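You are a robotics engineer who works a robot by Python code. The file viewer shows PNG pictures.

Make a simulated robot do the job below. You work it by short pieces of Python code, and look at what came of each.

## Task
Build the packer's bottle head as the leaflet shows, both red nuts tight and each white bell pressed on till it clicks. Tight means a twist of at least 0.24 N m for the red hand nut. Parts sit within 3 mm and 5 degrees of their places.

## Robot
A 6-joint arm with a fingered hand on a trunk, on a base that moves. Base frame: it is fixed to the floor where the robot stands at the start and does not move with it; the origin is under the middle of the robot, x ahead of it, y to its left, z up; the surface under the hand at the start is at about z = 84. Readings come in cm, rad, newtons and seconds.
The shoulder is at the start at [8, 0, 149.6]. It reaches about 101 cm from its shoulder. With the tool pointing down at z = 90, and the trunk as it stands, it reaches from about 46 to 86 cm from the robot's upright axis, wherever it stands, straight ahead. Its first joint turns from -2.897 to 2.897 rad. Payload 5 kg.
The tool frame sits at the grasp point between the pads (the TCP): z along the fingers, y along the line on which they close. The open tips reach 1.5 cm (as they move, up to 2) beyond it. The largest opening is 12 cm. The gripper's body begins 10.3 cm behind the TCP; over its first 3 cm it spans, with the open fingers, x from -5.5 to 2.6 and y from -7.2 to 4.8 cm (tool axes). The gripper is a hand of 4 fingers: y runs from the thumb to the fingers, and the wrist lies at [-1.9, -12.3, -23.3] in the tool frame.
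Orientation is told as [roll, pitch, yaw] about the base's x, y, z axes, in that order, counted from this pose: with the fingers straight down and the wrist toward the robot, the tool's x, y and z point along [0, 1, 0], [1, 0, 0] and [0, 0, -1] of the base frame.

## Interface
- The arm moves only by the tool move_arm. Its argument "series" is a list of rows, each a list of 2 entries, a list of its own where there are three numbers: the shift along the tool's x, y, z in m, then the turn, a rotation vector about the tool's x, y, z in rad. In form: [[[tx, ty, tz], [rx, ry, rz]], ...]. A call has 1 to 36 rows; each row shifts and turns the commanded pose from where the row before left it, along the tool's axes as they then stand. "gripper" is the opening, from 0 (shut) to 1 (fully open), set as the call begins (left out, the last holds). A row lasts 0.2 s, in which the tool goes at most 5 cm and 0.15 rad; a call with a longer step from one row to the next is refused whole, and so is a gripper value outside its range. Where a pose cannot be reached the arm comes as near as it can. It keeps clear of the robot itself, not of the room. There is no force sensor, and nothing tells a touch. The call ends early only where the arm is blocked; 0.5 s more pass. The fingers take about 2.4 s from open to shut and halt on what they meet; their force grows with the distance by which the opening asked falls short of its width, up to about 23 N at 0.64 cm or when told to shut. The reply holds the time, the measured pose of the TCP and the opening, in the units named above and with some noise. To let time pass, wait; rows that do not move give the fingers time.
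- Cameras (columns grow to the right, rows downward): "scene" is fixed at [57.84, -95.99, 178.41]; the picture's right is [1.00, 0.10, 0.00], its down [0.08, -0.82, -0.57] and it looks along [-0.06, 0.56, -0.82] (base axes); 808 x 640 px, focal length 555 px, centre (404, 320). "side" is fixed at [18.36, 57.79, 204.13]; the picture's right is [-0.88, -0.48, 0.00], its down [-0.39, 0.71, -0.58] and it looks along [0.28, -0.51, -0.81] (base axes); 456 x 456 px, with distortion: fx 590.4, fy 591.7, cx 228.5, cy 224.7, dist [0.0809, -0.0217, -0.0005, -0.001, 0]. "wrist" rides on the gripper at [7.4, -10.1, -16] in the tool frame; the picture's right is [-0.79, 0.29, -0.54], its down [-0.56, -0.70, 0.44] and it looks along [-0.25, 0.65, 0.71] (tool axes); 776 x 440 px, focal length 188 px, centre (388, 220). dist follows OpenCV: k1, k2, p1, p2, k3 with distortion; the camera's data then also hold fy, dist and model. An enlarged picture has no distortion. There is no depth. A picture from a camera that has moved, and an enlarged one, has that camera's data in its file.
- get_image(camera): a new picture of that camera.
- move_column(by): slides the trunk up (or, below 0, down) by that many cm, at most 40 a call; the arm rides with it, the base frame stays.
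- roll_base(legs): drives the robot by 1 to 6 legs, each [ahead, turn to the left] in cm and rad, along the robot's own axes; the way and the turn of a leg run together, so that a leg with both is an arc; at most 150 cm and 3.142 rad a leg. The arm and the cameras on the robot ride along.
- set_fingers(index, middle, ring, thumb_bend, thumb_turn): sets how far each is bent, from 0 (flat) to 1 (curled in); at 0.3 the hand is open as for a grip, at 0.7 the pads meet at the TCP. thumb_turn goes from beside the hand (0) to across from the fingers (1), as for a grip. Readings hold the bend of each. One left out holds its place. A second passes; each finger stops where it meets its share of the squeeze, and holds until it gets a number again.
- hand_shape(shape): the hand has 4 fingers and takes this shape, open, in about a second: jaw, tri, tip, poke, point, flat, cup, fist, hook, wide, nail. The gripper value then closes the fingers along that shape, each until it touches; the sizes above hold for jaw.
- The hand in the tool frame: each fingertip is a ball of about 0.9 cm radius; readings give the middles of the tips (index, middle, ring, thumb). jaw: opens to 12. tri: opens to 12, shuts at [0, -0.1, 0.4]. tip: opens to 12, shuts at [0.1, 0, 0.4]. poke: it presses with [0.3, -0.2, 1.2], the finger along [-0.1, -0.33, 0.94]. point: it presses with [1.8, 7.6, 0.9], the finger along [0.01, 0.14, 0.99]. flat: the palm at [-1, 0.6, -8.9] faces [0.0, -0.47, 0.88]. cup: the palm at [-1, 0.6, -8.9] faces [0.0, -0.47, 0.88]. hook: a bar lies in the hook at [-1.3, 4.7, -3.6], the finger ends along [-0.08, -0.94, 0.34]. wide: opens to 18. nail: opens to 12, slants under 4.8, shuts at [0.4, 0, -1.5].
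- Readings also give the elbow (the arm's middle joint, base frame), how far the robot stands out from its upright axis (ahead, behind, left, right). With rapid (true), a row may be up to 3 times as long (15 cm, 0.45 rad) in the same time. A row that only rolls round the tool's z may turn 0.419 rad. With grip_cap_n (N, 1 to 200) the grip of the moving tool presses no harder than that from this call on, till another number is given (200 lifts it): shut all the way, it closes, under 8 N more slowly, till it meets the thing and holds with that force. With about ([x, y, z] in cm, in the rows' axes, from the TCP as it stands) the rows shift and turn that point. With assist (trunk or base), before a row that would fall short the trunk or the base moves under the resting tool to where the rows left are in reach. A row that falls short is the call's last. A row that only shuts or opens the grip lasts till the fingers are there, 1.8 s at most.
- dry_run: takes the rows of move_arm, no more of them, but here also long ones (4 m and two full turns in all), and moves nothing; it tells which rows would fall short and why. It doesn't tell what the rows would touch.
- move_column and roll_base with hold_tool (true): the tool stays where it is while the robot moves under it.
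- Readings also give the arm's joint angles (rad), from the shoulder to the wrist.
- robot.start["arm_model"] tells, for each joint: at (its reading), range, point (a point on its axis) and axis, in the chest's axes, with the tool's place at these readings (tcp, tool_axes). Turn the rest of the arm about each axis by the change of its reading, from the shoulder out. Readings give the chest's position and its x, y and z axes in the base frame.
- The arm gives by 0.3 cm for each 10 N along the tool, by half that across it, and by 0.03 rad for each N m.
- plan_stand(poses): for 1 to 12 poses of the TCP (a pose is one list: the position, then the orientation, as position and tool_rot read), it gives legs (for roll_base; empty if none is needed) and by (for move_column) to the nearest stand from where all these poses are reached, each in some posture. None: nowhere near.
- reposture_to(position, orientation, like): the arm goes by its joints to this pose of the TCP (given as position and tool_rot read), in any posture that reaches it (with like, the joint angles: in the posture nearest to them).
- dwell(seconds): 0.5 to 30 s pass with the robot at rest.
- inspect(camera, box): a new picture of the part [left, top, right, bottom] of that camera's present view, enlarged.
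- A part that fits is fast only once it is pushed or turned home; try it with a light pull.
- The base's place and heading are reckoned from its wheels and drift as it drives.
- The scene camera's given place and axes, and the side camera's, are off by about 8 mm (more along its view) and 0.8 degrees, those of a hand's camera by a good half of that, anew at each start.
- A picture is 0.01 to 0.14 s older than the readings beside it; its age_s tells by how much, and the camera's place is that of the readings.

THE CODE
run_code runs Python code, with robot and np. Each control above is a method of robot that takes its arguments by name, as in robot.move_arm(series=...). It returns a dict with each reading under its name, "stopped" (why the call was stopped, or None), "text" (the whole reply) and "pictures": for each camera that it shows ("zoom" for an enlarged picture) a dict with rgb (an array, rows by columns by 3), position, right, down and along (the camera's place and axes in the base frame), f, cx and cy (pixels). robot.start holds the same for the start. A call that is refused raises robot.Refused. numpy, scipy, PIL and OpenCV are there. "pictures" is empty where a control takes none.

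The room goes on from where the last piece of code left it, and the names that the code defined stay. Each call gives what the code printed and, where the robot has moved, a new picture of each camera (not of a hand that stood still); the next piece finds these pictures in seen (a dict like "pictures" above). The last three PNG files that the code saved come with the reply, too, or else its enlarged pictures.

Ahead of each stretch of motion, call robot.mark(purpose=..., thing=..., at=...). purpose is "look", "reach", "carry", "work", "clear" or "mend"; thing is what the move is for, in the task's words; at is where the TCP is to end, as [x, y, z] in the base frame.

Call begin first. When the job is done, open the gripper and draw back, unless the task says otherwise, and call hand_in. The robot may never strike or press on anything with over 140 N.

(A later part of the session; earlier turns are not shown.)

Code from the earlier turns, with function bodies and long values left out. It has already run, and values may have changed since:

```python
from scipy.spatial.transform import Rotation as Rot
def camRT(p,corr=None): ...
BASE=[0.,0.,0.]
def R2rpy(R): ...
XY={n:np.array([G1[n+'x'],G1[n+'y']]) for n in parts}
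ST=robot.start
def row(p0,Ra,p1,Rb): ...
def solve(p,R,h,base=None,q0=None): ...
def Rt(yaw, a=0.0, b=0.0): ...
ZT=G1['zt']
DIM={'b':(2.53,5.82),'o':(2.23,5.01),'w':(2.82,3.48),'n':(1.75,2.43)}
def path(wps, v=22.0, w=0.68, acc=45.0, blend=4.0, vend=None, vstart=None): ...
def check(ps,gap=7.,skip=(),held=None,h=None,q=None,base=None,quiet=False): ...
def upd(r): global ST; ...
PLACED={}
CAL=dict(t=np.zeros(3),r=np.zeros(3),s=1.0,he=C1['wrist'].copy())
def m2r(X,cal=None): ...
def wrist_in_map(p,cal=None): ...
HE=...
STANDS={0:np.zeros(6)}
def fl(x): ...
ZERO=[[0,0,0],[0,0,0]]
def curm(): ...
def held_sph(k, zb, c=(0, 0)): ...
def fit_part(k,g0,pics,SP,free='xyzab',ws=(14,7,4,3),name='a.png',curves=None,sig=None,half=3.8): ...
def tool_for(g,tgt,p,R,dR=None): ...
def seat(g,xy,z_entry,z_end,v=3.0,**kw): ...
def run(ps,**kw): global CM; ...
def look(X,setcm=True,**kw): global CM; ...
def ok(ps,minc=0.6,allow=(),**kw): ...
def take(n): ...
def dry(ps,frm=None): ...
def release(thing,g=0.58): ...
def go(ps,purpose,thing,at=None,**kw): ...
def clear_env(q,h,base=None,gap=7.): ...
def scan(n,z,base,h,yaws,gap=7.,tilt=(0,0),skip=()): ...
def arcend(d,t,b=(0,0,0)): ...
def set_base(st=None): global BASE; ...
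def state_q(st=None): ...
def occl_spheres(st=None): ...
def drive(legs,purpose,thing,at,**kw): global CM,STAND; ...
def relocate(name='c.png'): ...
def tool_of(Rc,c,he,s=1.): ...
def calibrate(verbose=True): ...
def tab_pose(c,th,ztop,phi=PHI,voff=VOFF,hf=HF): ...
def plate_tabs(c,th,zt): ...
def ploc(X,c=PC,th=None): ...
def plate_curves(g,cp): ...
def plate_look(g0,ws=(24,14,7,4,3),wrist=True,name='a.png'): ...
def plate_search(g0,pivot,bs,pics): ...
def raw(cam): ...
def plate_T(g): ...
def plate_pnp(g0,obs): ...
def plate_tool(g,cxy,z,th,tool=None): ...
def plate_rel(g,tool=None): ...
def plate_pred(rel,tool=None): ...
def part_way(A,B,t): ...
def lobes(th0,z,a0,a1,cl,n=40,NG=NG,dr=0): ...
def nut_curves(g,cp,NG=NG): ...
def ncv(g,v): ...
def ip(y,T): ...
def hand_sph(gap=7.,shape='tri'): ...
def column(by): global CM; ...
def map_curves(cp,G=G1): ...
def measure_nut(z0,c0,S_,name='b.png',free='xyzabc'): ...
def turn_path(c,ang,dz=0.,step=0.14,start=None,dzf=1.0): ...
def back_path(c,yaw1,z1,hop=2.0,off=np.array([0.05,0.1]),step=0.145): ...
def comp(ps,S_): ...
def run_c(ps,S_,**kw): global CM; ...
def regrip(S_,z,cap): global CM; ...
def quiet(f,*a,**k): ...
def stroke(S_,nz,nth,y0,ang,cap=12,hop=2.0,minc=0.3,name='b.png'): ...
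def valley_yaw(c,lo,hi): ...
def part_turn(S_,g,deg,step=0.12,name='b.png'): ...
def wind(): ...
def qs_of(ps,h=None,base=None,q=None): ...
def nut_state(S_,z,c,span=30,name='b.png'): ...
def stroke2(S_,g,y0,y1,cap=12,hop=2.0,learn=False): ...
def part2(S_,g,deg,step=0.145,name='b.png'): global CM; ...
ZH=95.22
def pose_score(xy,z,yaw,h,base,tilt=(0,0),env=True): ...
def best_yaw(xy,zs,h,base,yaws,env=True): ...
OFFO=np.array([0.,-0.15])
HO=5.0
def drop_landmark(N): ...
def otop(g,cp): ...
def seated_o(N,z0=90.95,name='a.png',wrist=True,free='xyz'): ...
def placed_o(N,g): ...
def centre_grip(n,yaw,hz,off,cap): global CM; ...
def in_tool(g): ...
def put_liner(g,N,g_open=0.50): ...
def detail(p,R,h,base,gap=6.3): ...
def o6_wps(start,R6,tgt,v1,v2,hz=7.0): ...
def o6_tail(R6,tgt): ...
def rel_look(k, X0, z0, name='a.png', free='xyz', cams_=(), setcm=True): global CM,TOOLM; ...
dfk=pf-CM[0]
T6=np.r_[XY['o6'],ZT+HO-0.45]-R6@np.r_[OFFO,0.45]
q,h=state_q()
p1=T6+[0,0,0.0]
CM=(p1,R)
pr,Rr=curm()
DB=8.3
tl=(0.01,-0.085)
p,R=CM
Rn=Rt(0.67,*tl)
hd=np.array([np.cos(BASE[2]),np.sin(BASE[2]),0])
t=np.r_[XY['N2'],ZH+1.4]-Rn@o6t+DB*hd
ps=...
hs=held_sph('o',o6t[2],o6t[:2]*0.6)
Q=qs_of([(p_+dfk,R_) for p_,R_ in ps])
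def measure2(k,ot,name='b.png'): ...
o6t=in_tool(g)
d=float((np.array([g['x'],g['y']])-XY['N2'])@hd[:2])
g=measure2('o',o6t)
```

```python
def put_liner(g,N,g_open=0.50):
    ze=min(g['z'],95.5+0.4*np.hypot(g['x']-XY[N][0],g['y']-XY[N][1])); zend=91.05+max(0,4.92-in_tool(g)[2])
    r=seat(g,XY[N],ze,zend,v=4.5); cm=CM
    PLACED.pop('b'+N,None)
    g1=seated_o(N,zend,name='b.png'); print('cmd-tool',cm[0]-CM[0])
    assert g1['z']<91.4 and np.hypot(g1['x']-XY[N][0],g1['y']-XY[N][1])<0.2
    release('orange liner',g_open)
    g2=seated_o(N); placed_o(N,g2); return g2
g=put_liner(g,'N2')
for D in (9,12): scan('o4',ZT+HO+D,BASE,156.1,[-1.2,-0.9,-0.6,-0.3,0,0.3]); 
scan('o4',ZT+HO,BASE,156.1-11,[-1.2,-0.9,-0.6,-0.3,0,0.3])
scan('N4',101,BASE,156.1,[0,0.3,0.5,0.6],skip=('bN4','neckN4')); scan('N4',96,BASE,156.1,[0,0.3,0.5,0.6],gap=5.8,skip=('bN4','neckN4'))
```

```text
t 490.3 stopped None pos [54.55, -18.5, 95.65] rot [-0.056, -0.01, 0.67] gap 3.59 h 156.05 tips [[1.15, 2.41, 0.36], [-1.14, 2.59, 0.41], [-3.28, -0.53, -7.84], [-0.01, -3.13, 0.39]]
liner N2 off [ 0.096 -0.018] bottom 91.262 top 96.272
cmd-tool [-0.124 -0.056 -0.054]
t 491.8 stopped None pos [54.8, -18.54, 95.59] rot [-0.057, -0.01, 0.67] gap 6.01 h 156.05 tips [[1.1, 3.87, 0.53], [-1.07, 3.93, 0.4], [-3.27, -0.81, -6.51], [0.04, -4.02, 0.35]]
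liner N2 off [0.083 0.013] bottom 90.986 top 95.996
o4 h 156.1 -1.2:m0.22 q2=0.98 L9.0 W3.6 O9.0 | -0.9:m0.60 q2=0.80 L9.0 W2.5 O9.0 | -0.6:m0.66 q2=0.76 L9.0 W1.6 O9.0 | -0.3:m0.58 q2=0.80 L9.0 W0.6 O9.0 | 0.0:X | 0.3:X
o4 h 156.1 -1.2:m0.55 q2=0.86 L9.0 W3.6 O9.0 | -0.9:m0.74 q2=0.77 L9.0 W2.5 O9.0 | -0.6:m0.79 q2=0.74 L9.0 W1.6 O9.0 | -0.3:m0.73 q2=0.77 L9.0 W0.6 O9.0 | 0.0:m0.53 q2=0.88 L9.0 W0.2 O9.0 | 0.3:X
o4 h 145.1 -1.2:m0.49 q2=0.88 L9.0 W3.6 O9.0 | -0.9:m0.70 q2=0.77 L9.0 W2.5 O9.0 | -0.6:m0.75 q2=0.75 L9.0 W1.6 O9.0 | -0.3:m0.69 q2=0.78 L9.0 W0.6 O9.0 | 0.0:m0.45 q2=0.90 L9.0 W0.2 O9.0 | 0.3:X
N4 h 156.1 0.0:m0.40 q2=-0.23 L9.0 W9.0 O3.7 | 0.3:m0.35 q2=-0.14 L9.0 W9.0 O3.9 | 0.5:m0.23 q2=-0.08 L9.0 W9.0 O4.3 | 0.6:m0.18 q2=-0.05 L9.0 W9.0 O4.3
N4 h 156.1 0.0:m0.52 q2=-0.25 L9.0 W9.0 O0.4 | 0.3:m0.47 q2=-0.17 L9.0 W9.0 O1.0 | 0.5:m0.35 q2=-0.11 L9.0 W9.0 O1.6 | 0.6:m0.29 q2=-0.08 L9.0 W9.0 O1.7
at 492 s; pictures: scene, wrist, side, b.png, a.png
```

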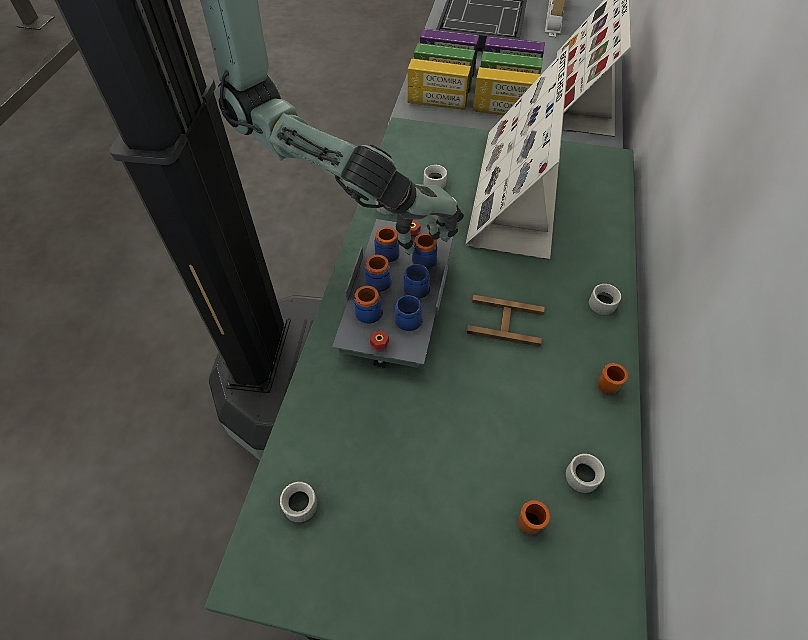

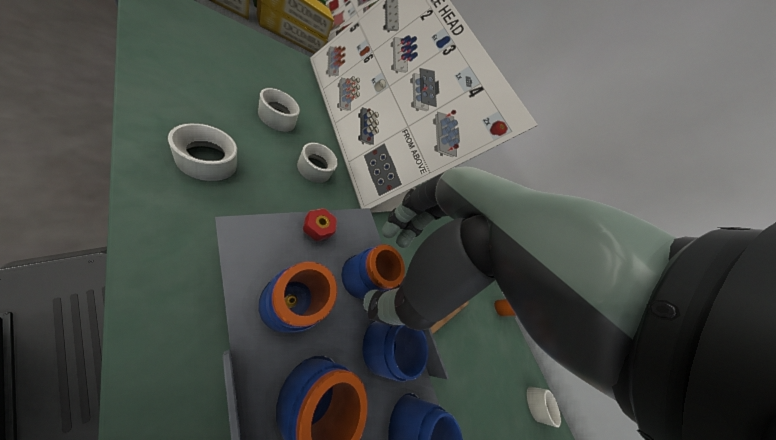

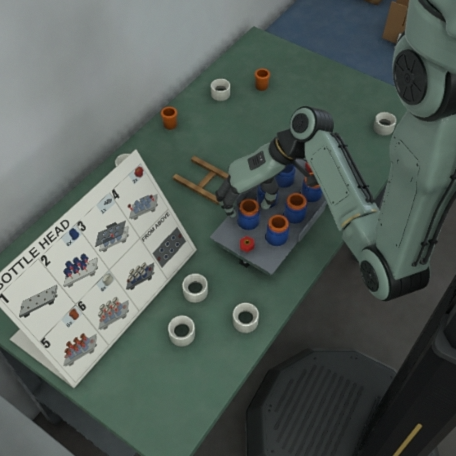

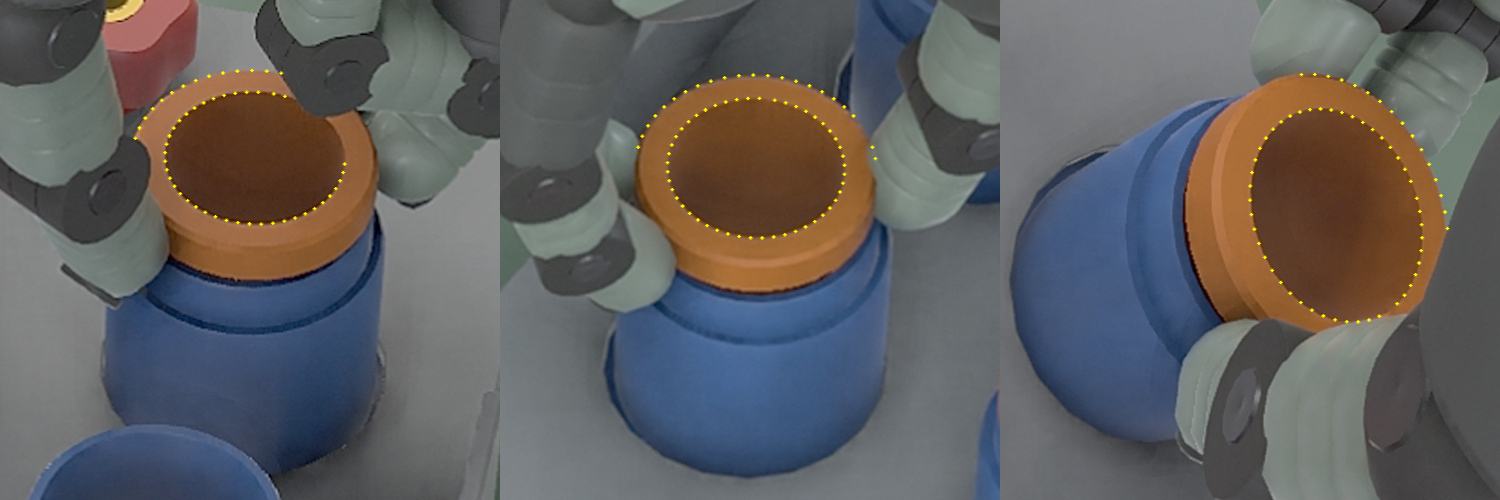

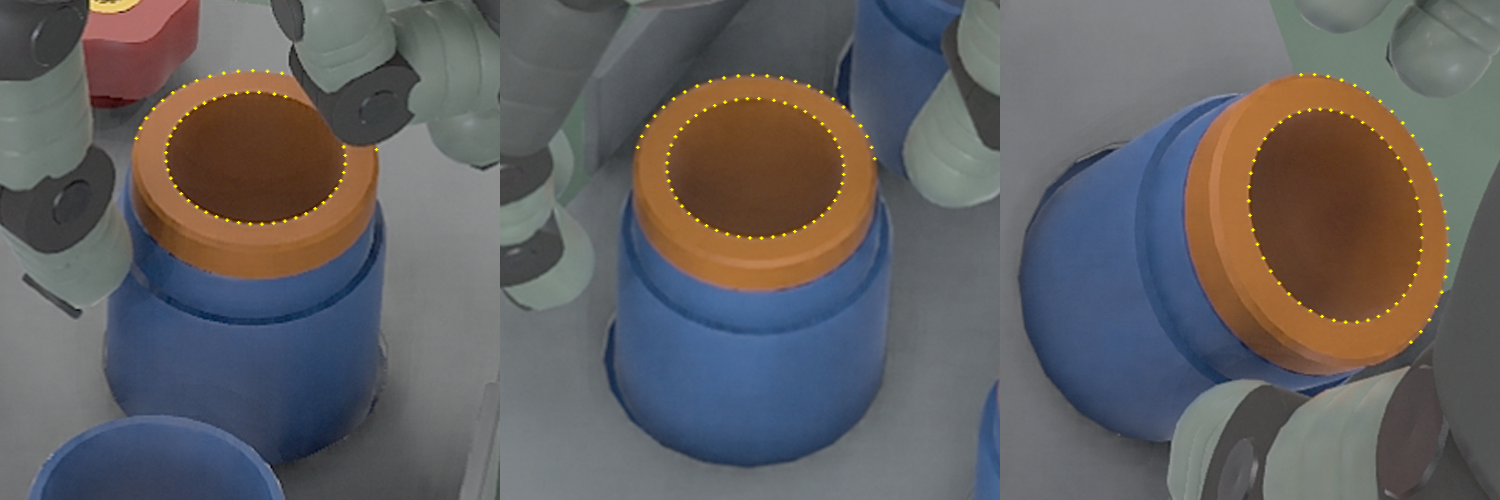

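```python
def far_hover(n,yaw,hz,D,off,skip,gap,gopen,via=(),minc=0.6):
    p,R=CM; Rn=Rt(yaw); tgt=np.r_[XY[n],ZT+hz+D]-Rn@np.r_[off,0]
    u=tgt[:2]-BASE[:2]; u/=np.linalg.norm(u); aim=tgt+np.r_[0.25*u,0]
    ps=path([(p,R),(p+[0,0,5.5],R,2.5)]+list(via)+[(aim,Rn)])
    ok(ps,gap=gap,skip=skip,minc=minc); assert dry(ps)
    r=go(ps,'reach',{'o':'orange liner','w':'white bell'}[n[0]],at=tgt-[0,0,D],gripper=gopen)
    pics,SP=look(np.r_[XY[n],ZT+3]); print('miss',tgt-CM[0])
    q,h=state_q(); print('room after sinking',np.round(clear_env(q,h-D,None,gap),1))
    return tgt
tgt=far_hover('o4',-1.15,HO,13.5,OFFO,('bN2','neckN2','oN2'),6.3,0.53,via=[(np.array([72,-30,102.]),Rt(-0.35),10)])
```

```text
rows 17 ik err 0.00 margin 0.34 dq 0.23 q [ 0.35  0.85  0.66 -0.51 -1.07  0.94] [('neckN4', (2.3, 0)), ('bN4', (2.4, 0)), ('oN1', (2.7, 0)), ('bN1', (2.8, 0)), ('neckN1', (2.8, 0))]
dry: every row is in reach
t 495.7 stopped None pos [91.86, -42.05, 102.35] rot [0.003, 0.003, -1.156] gap 6.27 h 156.05 tips [[1.05, 4.11, 0.56], [-1.12, 4.07, 0.39], [-3.32, -0.9, -6.61], [-0.04, -4.22, 0.3]]
wrist fit 124 inliers 121 median 0.17 corr [-0.07  -0.069 -0.086 -0.002  0.    -0.001] sd [0.032 0.048 0.017]
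cal {'t': [-0.1161, 0.2047, 0.3705], 'r': [0.001, -0.0004, 0.0047], 's': 0.9949, 'he': [0.0199, -0.3722, 0.3559, 0.0048, 0.0043, -0.0066]} rms 0.60
tool [ 91.316 -41.679 102.703] [ 0.002 -0.001 -1.152] cmd-tool [ 0.391 -0.11   0.224] [-0.     0.002  0.002]
miss [ 0.163 -0.008  0.224]
room after sinking [13.5  2.8 23.1]
at 496 s; pictures: scene, wrist, side, 1918_zoom.png, 1919_zoom.png, 1920_zoom.png
```

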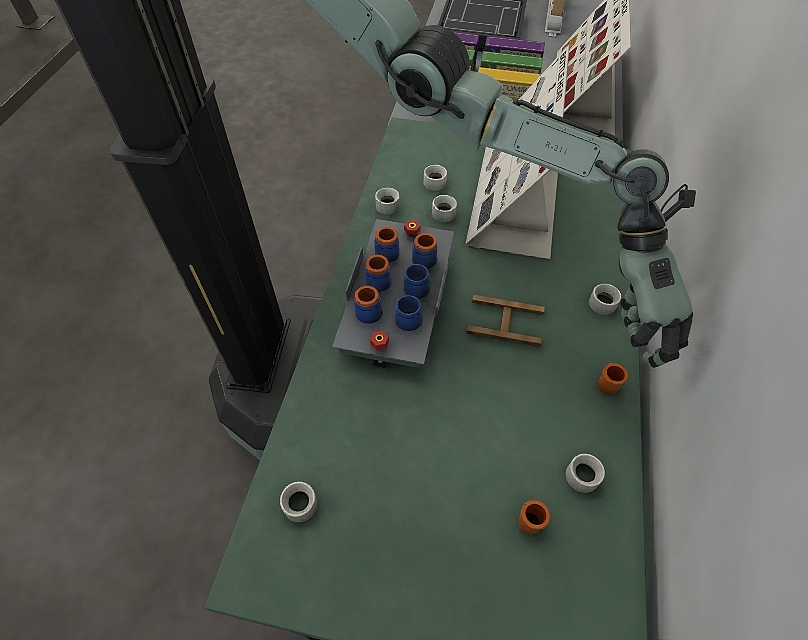

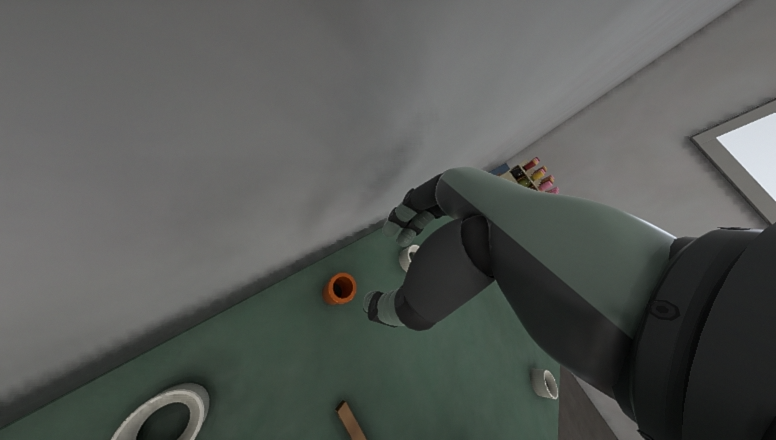

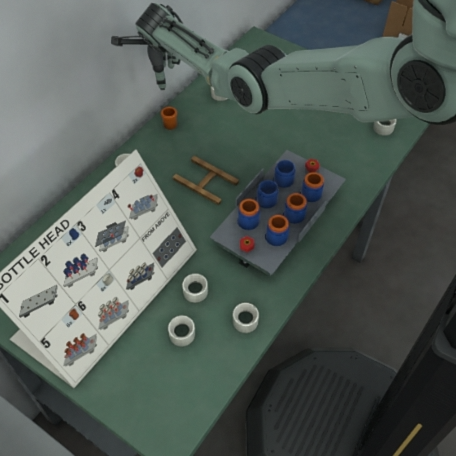

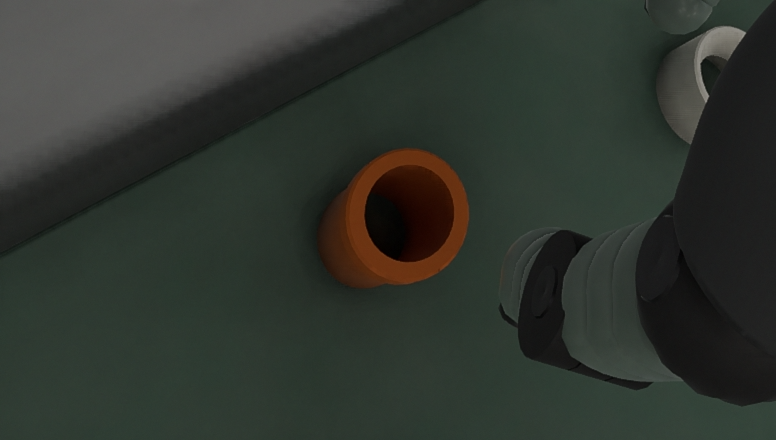

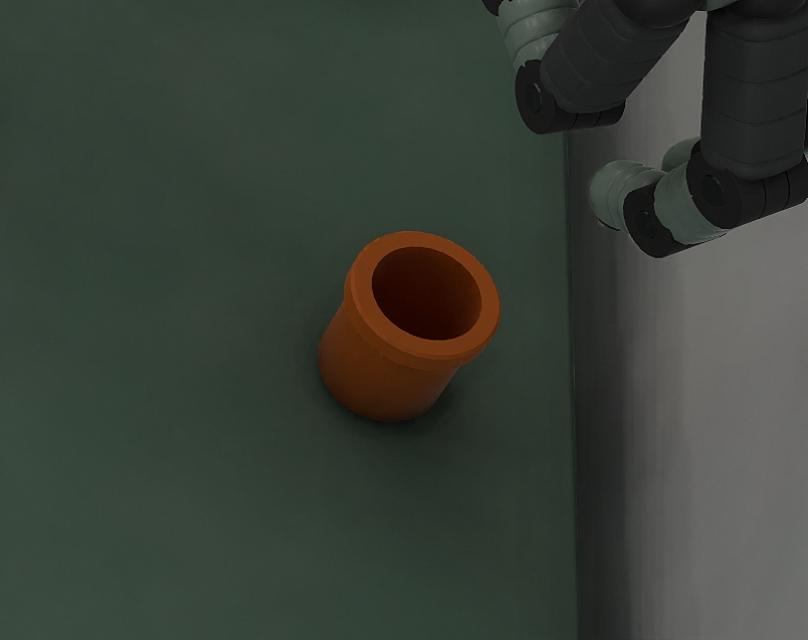

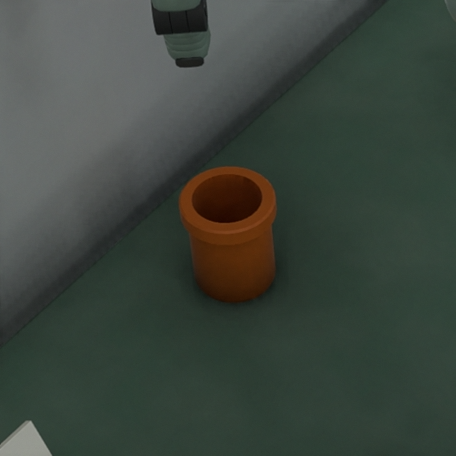

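```python
HO=5.05
r=column(-(CM[0][2]-(ZT+HO)))
r=centre_grip('o4',-1.15,HO,OFFO,9)
g=rel_look('o',XY['o4'],ZT,free='xyzab',setcm=False)
pr,Rr=curm(); ot=Rr.T@(np.array([g['x'],g['y'],g['z']])-pr); print('in tool',ot)
assert 3.2<r['finger_gap']<4.2 and abs(ot[2]-5.0)<0.25
```

```text
t 498.0 stopped None pos [91.88, -42.01, 89.09] rot [0.002, 0.001, -1.152] gap 6.27 h 142.82 tips [[1.05, 4.11, 0.56], [-1.12, 4.07, 0.39], [-3.32, -0.9, -6.61], [-0.04, -4.22, 0.3]]
correction [ 0.2   -0.009 -0.063]
t 499.2 stopped None pos [92.0, -42.13, 88.99] rot [0.014, 0.015, -1.128] gap 4.08 h 142.81 tips [[1.12, 2.61, 0.45], [-1.1, 2.66, 0.55], [-3.32, -0.9, -6.61], [-0.03, -3.22, 0.28]]
fit {'x': 91.438, 'y': -41.411, 'z': 84.453, 'a': 0.012, 'b': 0.002} n [78] inl 77 med 0.17 sd [0.006 0.045 0.032 0.005 0.002]
tool by readings [ 91.584 -41.553  89.539] part off [0.021 0.14  0.026] cmd-tool [-0.084  0.005 -0.036]
in tool [-0.14  -0.11   5.087]
at 499 s; pictures: scene, wrist, side, a.png
```

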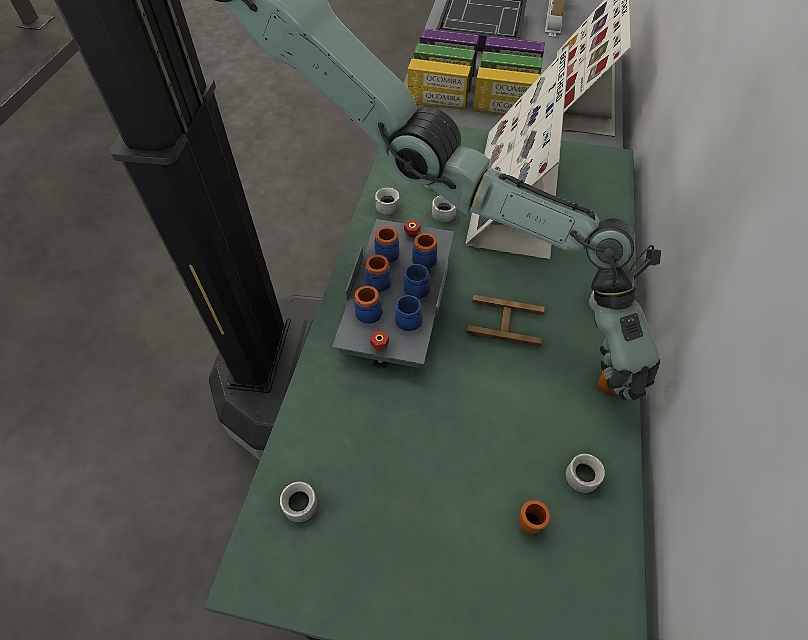

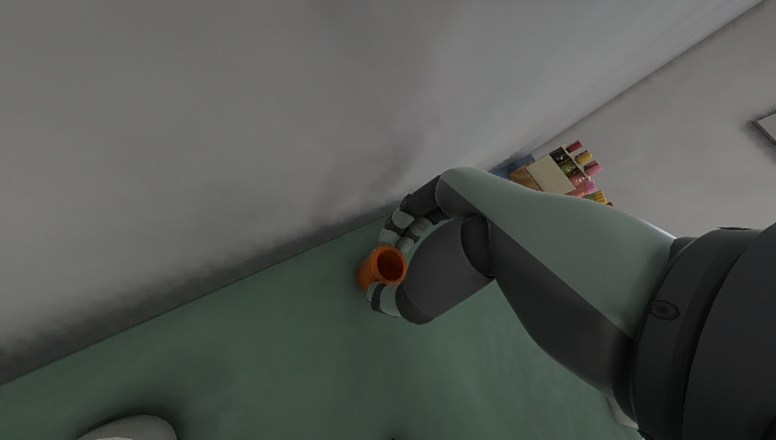

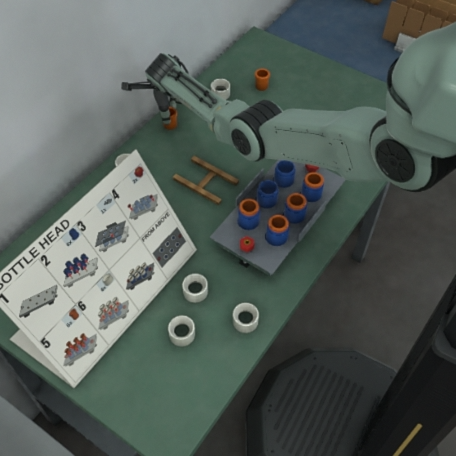

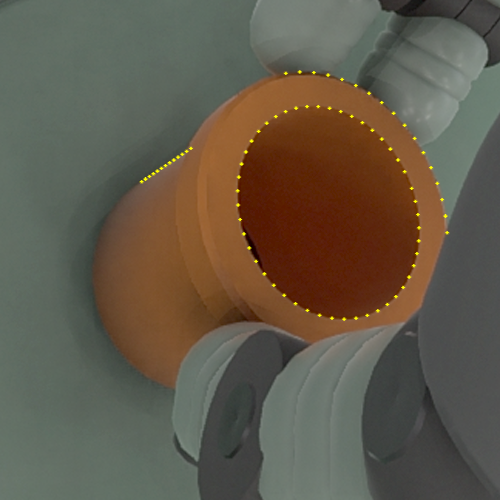

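```python
def far_carry(k,N,yaw,ot,zb,via=(),gap=4.4,minc=0.5):
    global CM
    thing={'o':'orange liner','w':'white bell'}[k]
    robot.mark(purpose='carry',thing=thing,at=fl(m2r(np.r_[XY[N],96.2])))
    r=column(ST['trunk travel left (down, up)'][1]); CM=curm(); print(CM[0],R2rpy(CM[1]))
    p,R=CM; Rn=Rt(yaw); t=np.r_[XY[N],zb]-Rn@ot; u=p[:2]-t[:2]; u/=np.linalg.norm(u)
    ps=path([(p,R)]+list(via)+[(t+np.r_[2.5*u,1.2],Rn,2.0),(t,Rn)])
    ok(ps,gap=gap,held=held_sph(k,ot[2],ot[:2]),minc=minc); assert dry(ps)
    return run(ps)
r=far_carry('o','N4',0.42,ot,ZH+0.85,via=[(np.array([75,-34,102.7]),Rt(-0.45),10)])
g=measure2('o',ot); print(XY['N4'])
```

```text
t 501.3 stopped None pos [91.97, -42.17, 102.25] rot [0.014, 0.017, -1.128] gap 3.74 h 156.15 tips [[1.08, 2.37, 0.4], [-1.1, 2.66, 0.55], [-3.35, -0.49, -7.8], [-0.04, -3.12, 0.37]]
[ 91.489 -41.643 102.58 ] [ 0.013  0.014 -1.124]
rows 14 ik err 0.00 margin 0.28 dq 0.23 q [ 0.88 -0.11  2.05  0.63 -1.72 -1.14] [('held-neckN4', (0.8, 14)), ('held-bN4', (2.0, 14)), ('wall', (3.4, 0)), ('held-oN3', (3.4, 14)), ('held-oN2', (3.4, 14))]
dry: every row is in reach
t 504.5 stopped None pos [53.93, -26.69, 100.84] rot [0.0, -0.005, 0.42] gap 3.74 h 156.16 tips [[1.08, 2.37, 0.4], [-1.1, 2.66, 0.55], [-3.35, -0.49, -7.8], [-0.12, -3.07, 0.31]]
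wrist fit 507 inliers 463 median 0.16 corr [ 0.032  0.047  0.028 -0.    -0.001 -0.001] sd [0.004 0.005 0.004]
cal {'t': [-0.0956, 0.2168, 0.3534], 'r': [0.0008, -0.0001, 0.0047], 's': 0.995, 'he': [0.0194, -0.3713, 0.356, 0.0048, 0.0041, -0.0067]} rms 0.86
tool [ 53.796 -26.523 101.238] [-0.002 -0.008  0.42 ] cmd-tool [-0.488  0.342 -0.081] [-0.001  0.008 -0.   ]
fit {'x': 53.457, 'y': -26.173, 'z': 96.125, 'a': 0.124, 'b': 0.055} n [67, 92, 71] inl 220 med 0.17 sd [0.005 0.006 0.003 0.001 0.001]
in tool [ 0.47  -0.206  5.111]
[ 53.265 -26.353]
at 504 s; pictures: scene, wrist, side, b.png
```

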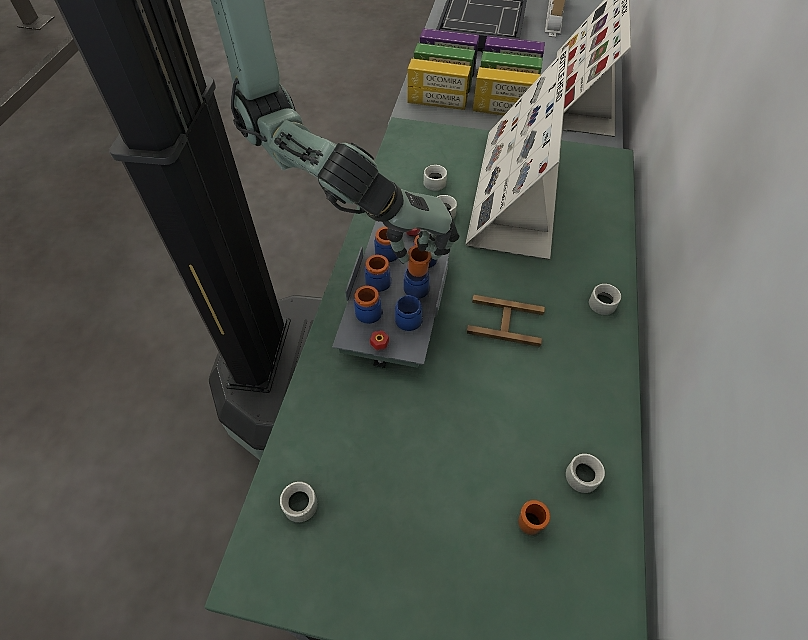

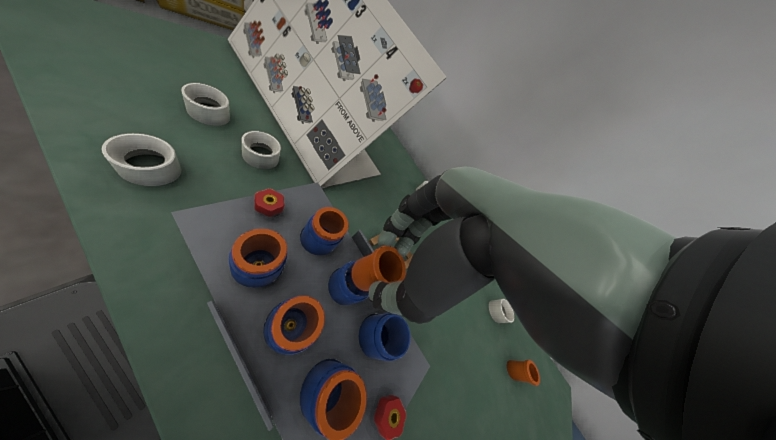

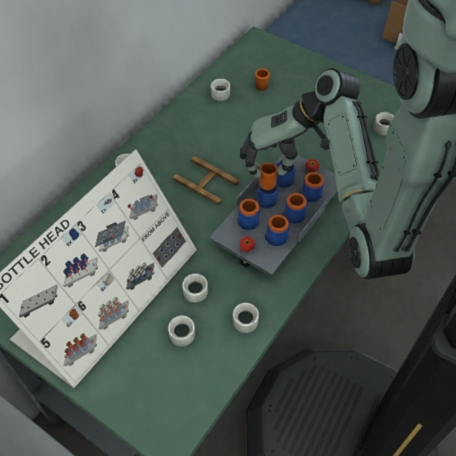

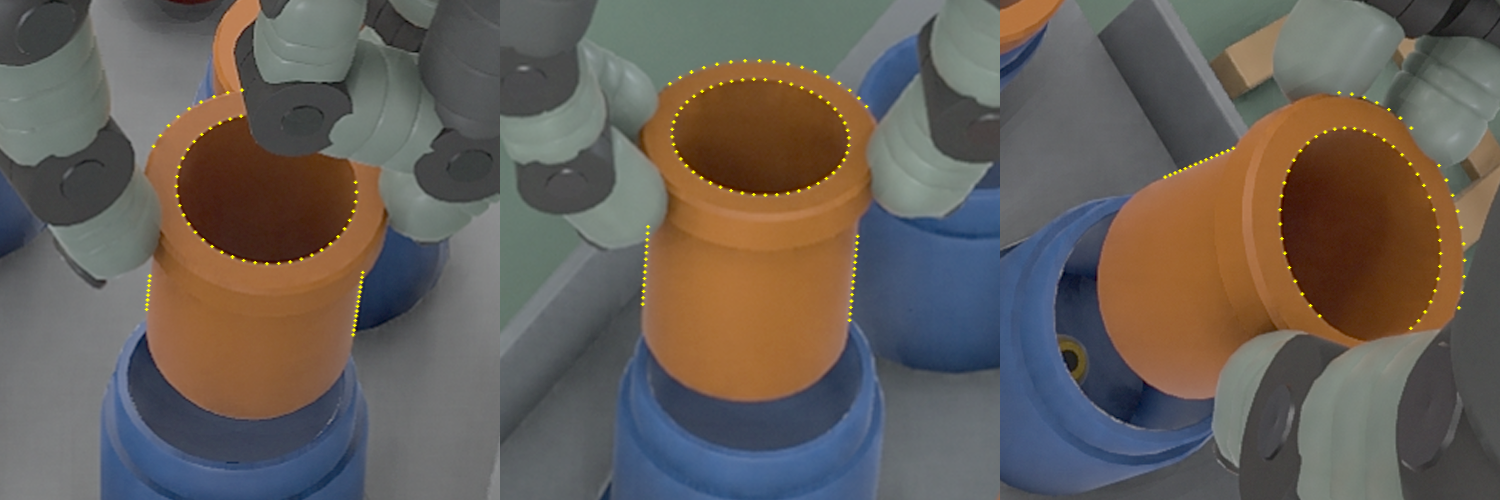

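```python
def prune_HE(th=0.008):
    bad=[]
    for i,o_ in enumerate(HE):
        c=dict(CAL); c.update(t=STANDS[o_['stand']][:3],r=STANDS[o_['stand']][3:])
        R_,c_=camRT(wrist_in_map(o_['raw'],c)); e=np.linalg.norm(Rot.from_matrix(R_.T@o_['map'][0]).as_rotvec())
        if e>th: bad.append((i,round(e,3)))
    print('bad',bad,len(HE))
    for i,_ in bad[::-1]: HE.pop(i)
    calibrate()
prune_HE(0.012)
p,R=TOOLM; a=tool_for(g,np.r_[XY['N4'],95.75],p,R); b=tool_for(g,np.r_[XY['N4'],91.1],p,R)
ps=path([(p,R),a],v=3,w=0.25,acc=20); check(ps+[b],gap=5.8,skip=('bN4','neckN4')); assert dry(ps+[b])
ot=in_tool(g); r=run(ps)
p,R=CM; x=p+R@ot; pics,SP=look(x+[0,0,2.5]); p,R=CM; x=p+R@ot
g=fit_part('o',dict(x=x[0],y=x[1],z=x[2],a=0,b=0),pics,SP,name='b.png'); print(in_tool(g),XY['N4'])
```

```text
bad [(107, np.float64(0.032))] 109
cal {'t': [-0.1075, 0.1982, 0.3664], 'r': [0.001, -0.0004, 0.0046], 's': 0.9949, 'he': [0.0201, -0.3725, 0.3559, 0.0048, 0.0042, -0.0066]} rms 0.60
rows 4 ik err 0.00 margin 0.29 dq 0.12 q [ 0.85 -0.21  2.    0.59 -1.47 -1.3 ] [('oN3', (1.3, 4)), ('neckN3', (1.6, 4)), ('bN3', (1.9, 4)), ('tab1', (2.0, 4)), ('oN2', (2.2, 4))]
dry: every row is in reach
t 505.5 stopped None pos [53.38, -26.15, 100.5] rot [-0.131, 0.0, 0.421] gap 3.74 h 156.16 tips [[1.08, 2.37, 0.4], [-1.08, 2.7, 0.44], [-3.35, -0.49, -7.8], [0.06, -3.13, 0.29]]
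wrist fit 584 inliers 541 median 0.18 corr [-0.007 -0.091  0.037  0.001 -0.001  0.001] sd [0.003 0.004 0.002]
cal {'t': [-0.0973, 0.2082, 0.3673], 'r': [0.0008, -0.0005, 0.0045], 's': 0.9948, 'he': [0.0201, -0.373, 0.3554, 0.0048, 0.0042, -0.0066]} rms 0.60
tool [ 53.315 -26.129 100.942] [-0.134 -0.003  0.42 ] cmd-tool [ 0.006  0.064 -0.064] [-0.003 -0.006  0.001]
fit {'x': 53.234, 'y': -26.381, 'z': 95.795, 'a': 0.004, 'b': 0.005} n [78, 90, 81] inl 227 med 0.14 sd [0.005 0.006 0.003 0.001 0.001]
[ 0.491 -0.193  5.127] [ 53.265 -26.353]
at 505 s; pictures: scene, wrist, side, b.png
```

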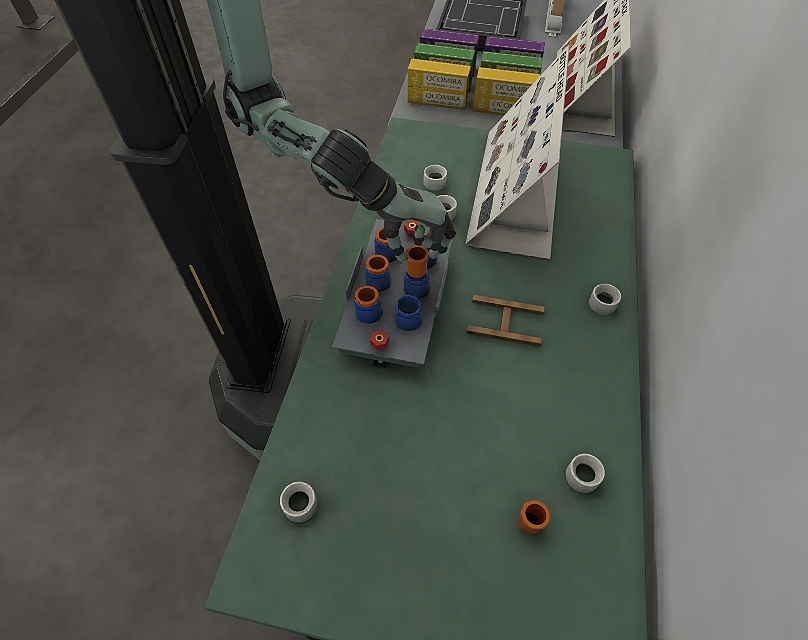

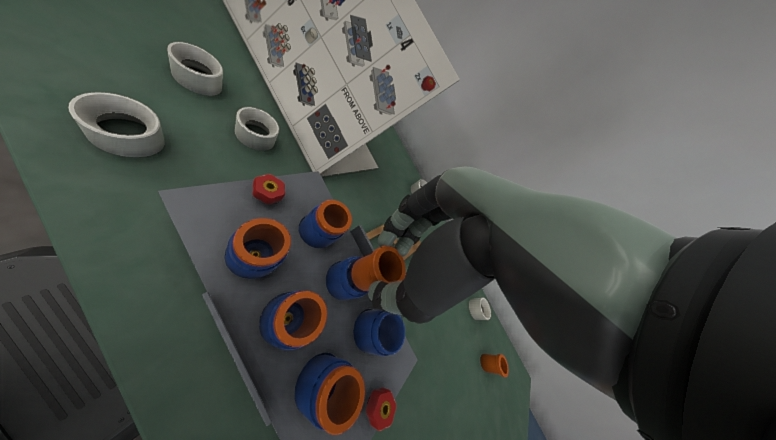

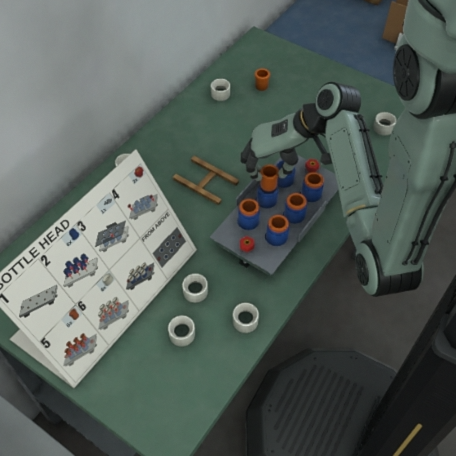

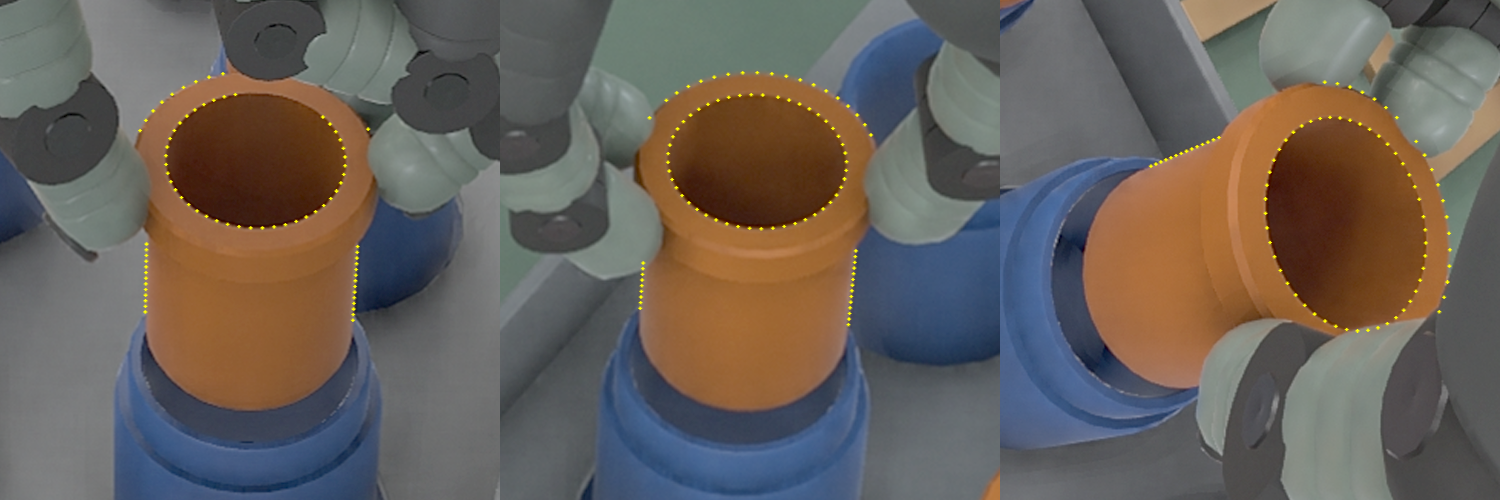

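```python
g=put_liner(g,'N4')
for D in (16,18,20): scan('o3',ZT+HO+D,BASE,156.1,[-1.2,-1.0,-0.85,-0.7,-0.5])
for z in (96,101): scan('N6',z,BASE,156.1,[-1.3,-1.1,-0.9,-0.7],gap=5.8,skip=('bN6','neckN6'))
```

```text
t 507.0 stopped None pos [53.22, -26.12, 95.84] rot [-0.138, 0.001, 0.426] gap 3.75 h 156.16 tips [[1.15, 2.38, 0.39], [-1.03, 2.68, 0.5], [-3.35, -0.49, -7.8], [0.06, -3.13, 0.29]]
liner N4 off [-0.113  0.037] bottom 91.138 top 96.148
cmd-tool [ 0.115 -0.005 -0.073]
t 508.6 stopped None pos [53.22, -26.12, 95.86] rot [-0.138, 0.001, 0.426] gap 5.98 h 156.16 tips [[1.21, 3.77, 0.38], [-1.09, 3.96, 0.48], [-3.26, -0.81, -6.5], [0.01, -3.96, 0.32]]
liner N4 off [-0.111  0.006] bottom 90.976 top 95.986
o3 h 156.1 -1.2:m0.48 q2=0.96 L9.0 W9.0 O9.0 | -1.0:m0.53 q2=0.94 L9.0 W9.0 O9.0 | -0.8:m0.50 q2=0.95 L9.0 W9.0 O9.0 | -0.7:m0.41 q2=0.99 L9.0 W9.0 O9.0 | -0.5:X
o3 h 156.1 -1.2:m0.59 q2=0.93 L9.0 W9.0 O9.0 | -1.0:m0.62 q2=0.92 L9.0 W9.0 O9.0 | -0.8:m0.60 q2=0.93 L9.0 W9.0 O9.0 | -0.7:m0.54 q2=0.96 L9.0 W9.0 O9.0 | -0.5:m0.30 q2=1.07 L9.0 W9.0 O9.0
o3 h 156.1 -1.2:m0.67 q2=0.92 L9.0 W9.0 O9.0 | -1.0:m0.70 q2=0.91 L9.0 W9.0 O9.0 | -0.8:m0.68 q2=0.92 L9.0 W9.0 O9.0 | -0.7:m0.62 q2=0.95 L9.0 W9.0 O9.0 | -0.5:m0.47 q2=1.02 L9.0 W9.0 O9.0
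N6 h 156.1 -1.3:m0.56 q2=-0.21 L9.0 W9.0 O0.9 | -1.1:m0.53 q2=-0.24 L9.0 W9.0 O1.6 | -0.9:m0.52 q2=-0.25 L9.0 W9.0 O2.4 | -0.7:m0.53 q2=-0.24 L9.0 W9.0 O1.7
N6 h 156.1 -1.3:m0.43 q2=-0.19 L9.0 W9.0 O4.1 | -1.1:m0.40 q2=-0.22 L9.0 W9.0 O4.3 | -0.9:m0.39 q2=-0.23 L9.0 W9.0 O4.7 | -0.7:m0.40 q2=-0.22 L9.0 W9.0 O4.4
at 509 s; pictures: scene, wrist, side, b.png, a.png
```

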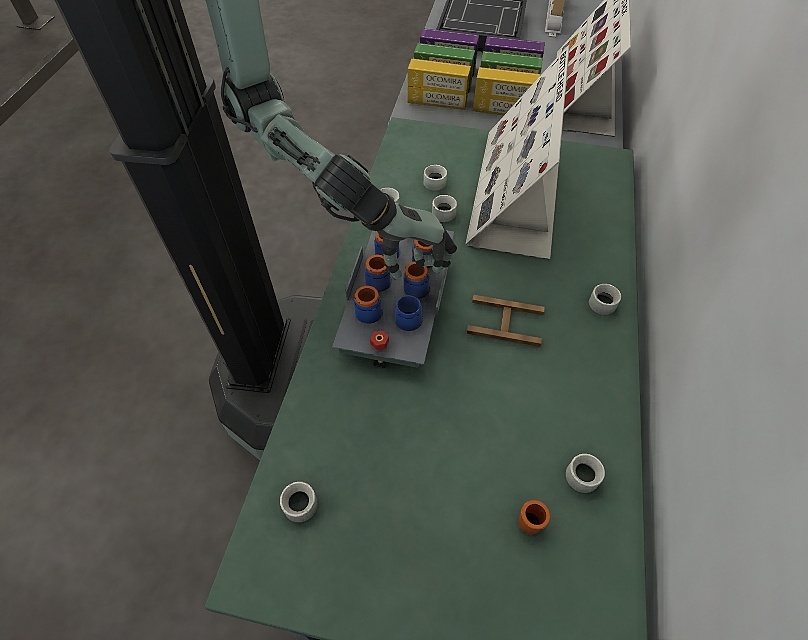

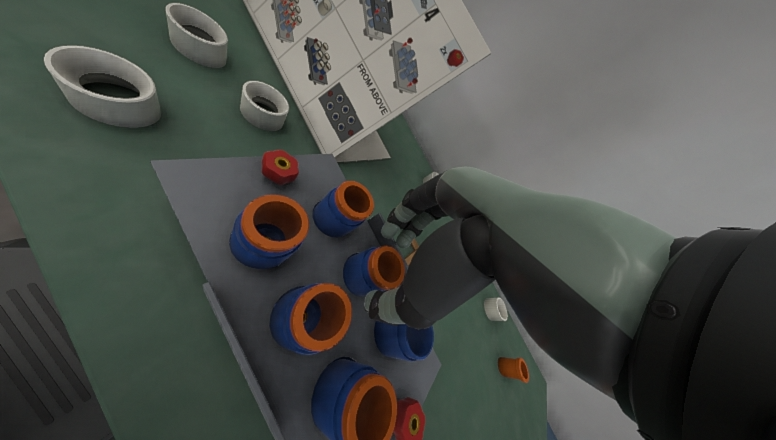

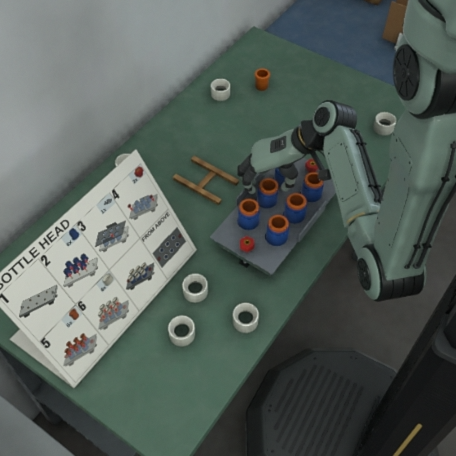

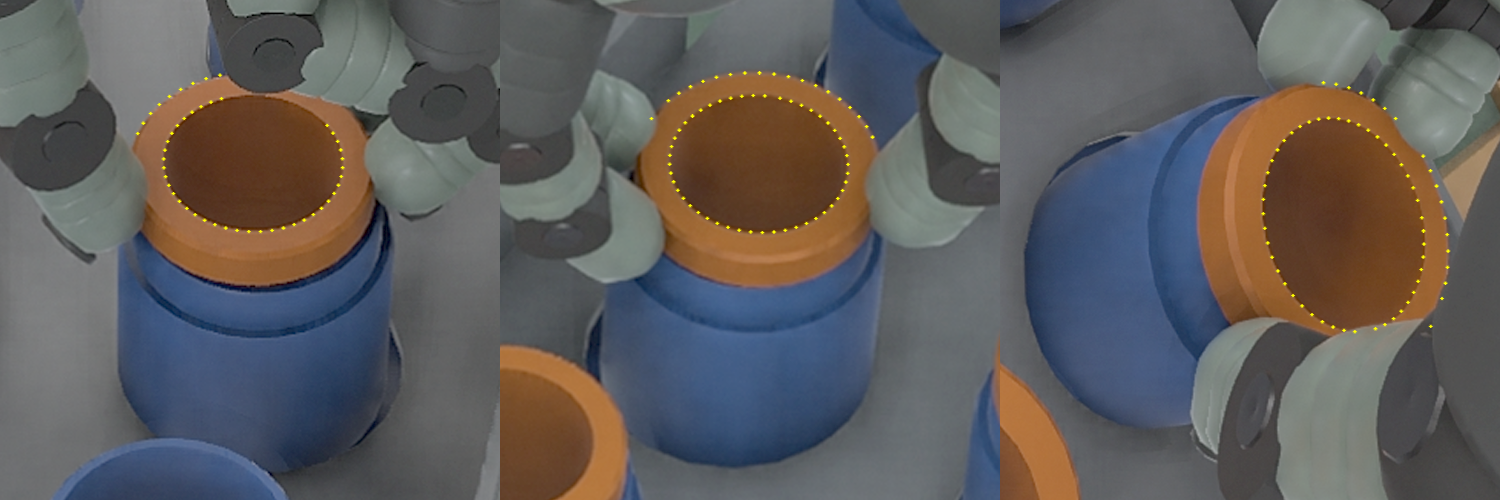

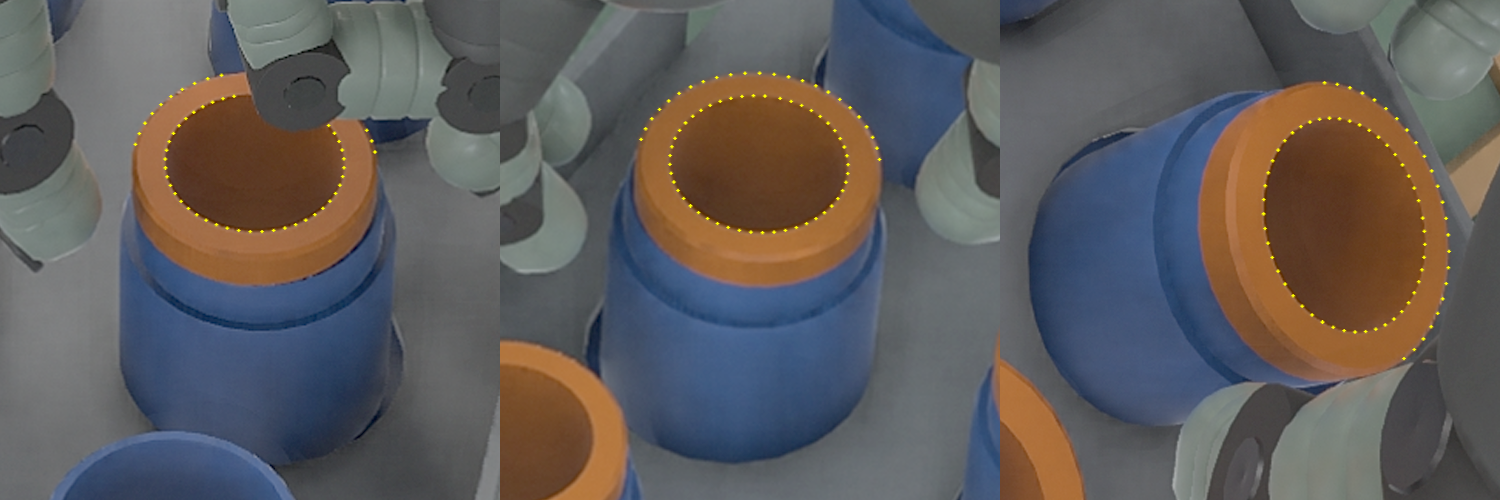

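```python
HO=4.97
def far_hover(n,yaw,hz,D,off,skip,gap,gopen,via=(),minc=0.6,up=5.5):
    p,R=CM; Rn=Rt(yaw); tgt=np.r_[XY[n],ZT+hz+D]-Rn@np.r_[off,0]
    u=tgt[:2]-BASE[:2]; u/=np.linalg.norm(u); aim=tgt+np.r_[0.3*u,0]
    ps=path([(p,R),(p+[0,0,up],R,2.5)]+list(via)+[(aim,Rn)])
    ok(ps,gap=gap,skip=skip,minc=minc); assert dry(ps)
    r=go(ps,'reach',{'o':'orange liner','w':'white bell'}[n[0]],at=tgt-[0,0,D],gripper=gopen)
    g=rel_look(n[0],XY[n],ZT); print('miss',tgt-CM[0],R2rpy(CM[1]))
    q,h=state_q(); print('room after sinking',np.round(clear_env(q,h-D,None,gap),1))
    return tgt
def centre_grip2(n,hz,off,cap,name='a.png'):
    global CM
    k=n[0]; quiet(rel_look,k,XY[n],ZT,name=None); p,R=CM; p1=np.r_[XY[n],ZT+hz]-R@np.r_[off,0]; print('correction',p1-p)
    r=upd(robot.move_arm(series=[row(p,R,p1,R),ZERO,ZERO,ZERO],gripper=0.0,grip_cap_n=cap)); CM=(p1,R); take(n)
    g=quiet(rel_look,k,XY[n],ZT,free='xyzab',setcm=False,name=name)
    pr,Rr=curm(); ot=Rr.T@(np.array([g['x'],g['y'],g['z']])-pr); print('in tool',ot,'tilt',round(g['a'],3),round(g['b'],3)); return r,ot
tgt=far_hover('o3',-0.95,HO,17.5,OFFO,('bN4','neckN4','oN4'),6.3,0.53)
assert np.linalg.norm((tgt-CM[0])[:2])<0.5
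r=column(-(CM[0][2]-(ZT+HO)))
r,ot=centre_grip2('o3',HO,OFFO,9)
```

```text
rows 15 ik err 0.00 margin 0.41 dq 0.23 q [ 0.85  0.96  0.55 -0.07 -0.86  0.12] [('oN3', (1.2, 0)), ('neckN3', (1.4, 0)), ('bN3', (1.7, 0)), ('tab1', (2.0, 0)), ('oN2', (2.1, 0))]
dry: every row is in reach
t 512.3 stopped None pos [76.14, -69.27, 106.41] rot [0.0, 0.004, -0.955] gap 6.21 h 156.15 tips [[1.23, 3.99, 0.34], [-1.02, 4.08, 0.55], [-3.34, -0.84, -6.47], [-0.01, -4.2, 0.24]]
fit {'x': 76.013, 'y': -68.614, 'z': 84.199, 'a': 0, 'b': 0} n [86] inl 78 med 0.13 sd [0.004 0.019 0.05 ]
tool by readings [ 75.904 -68.652 106.664] part off [-0.014  0.028 -0.228] cmd-tool [ 0.41  -0.295  0.005]
miss [ 0.197 -0.083  0.005] [-0.     0.002 -0.954]
room after sinking [34.4 14.5 23.3]
t 514.9 stopped None pos [76.18, -69.09, 88.86] rot [0.0, 0.004, -0.955] gap 6.21 h 138.71 tips [[1.23, 3.99, 0.34], [-1.02, 4.08, 0.55], [-3.34, -0.84, -6.47], [-0.01, -4.2, 0.24]]
correction [ 0.194 -0.218 -0.025]
t 516.1 stopped None pos [76.41, -69.36, 88.91] rot [0.0, 0.004, -0.955] gap 3.98 h 138.71 tips [[1.21, 2.65, 0.53], [-1.05, 2.73, 0.55], [-3.34, -0.84, -6.47], [0.04, -3.17, 0.35]]
in tool [ 0.095 -0.259  4.826] tilt 0.047 0.02
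at 516 s; pictures: scene, wrist, side, a.png
```

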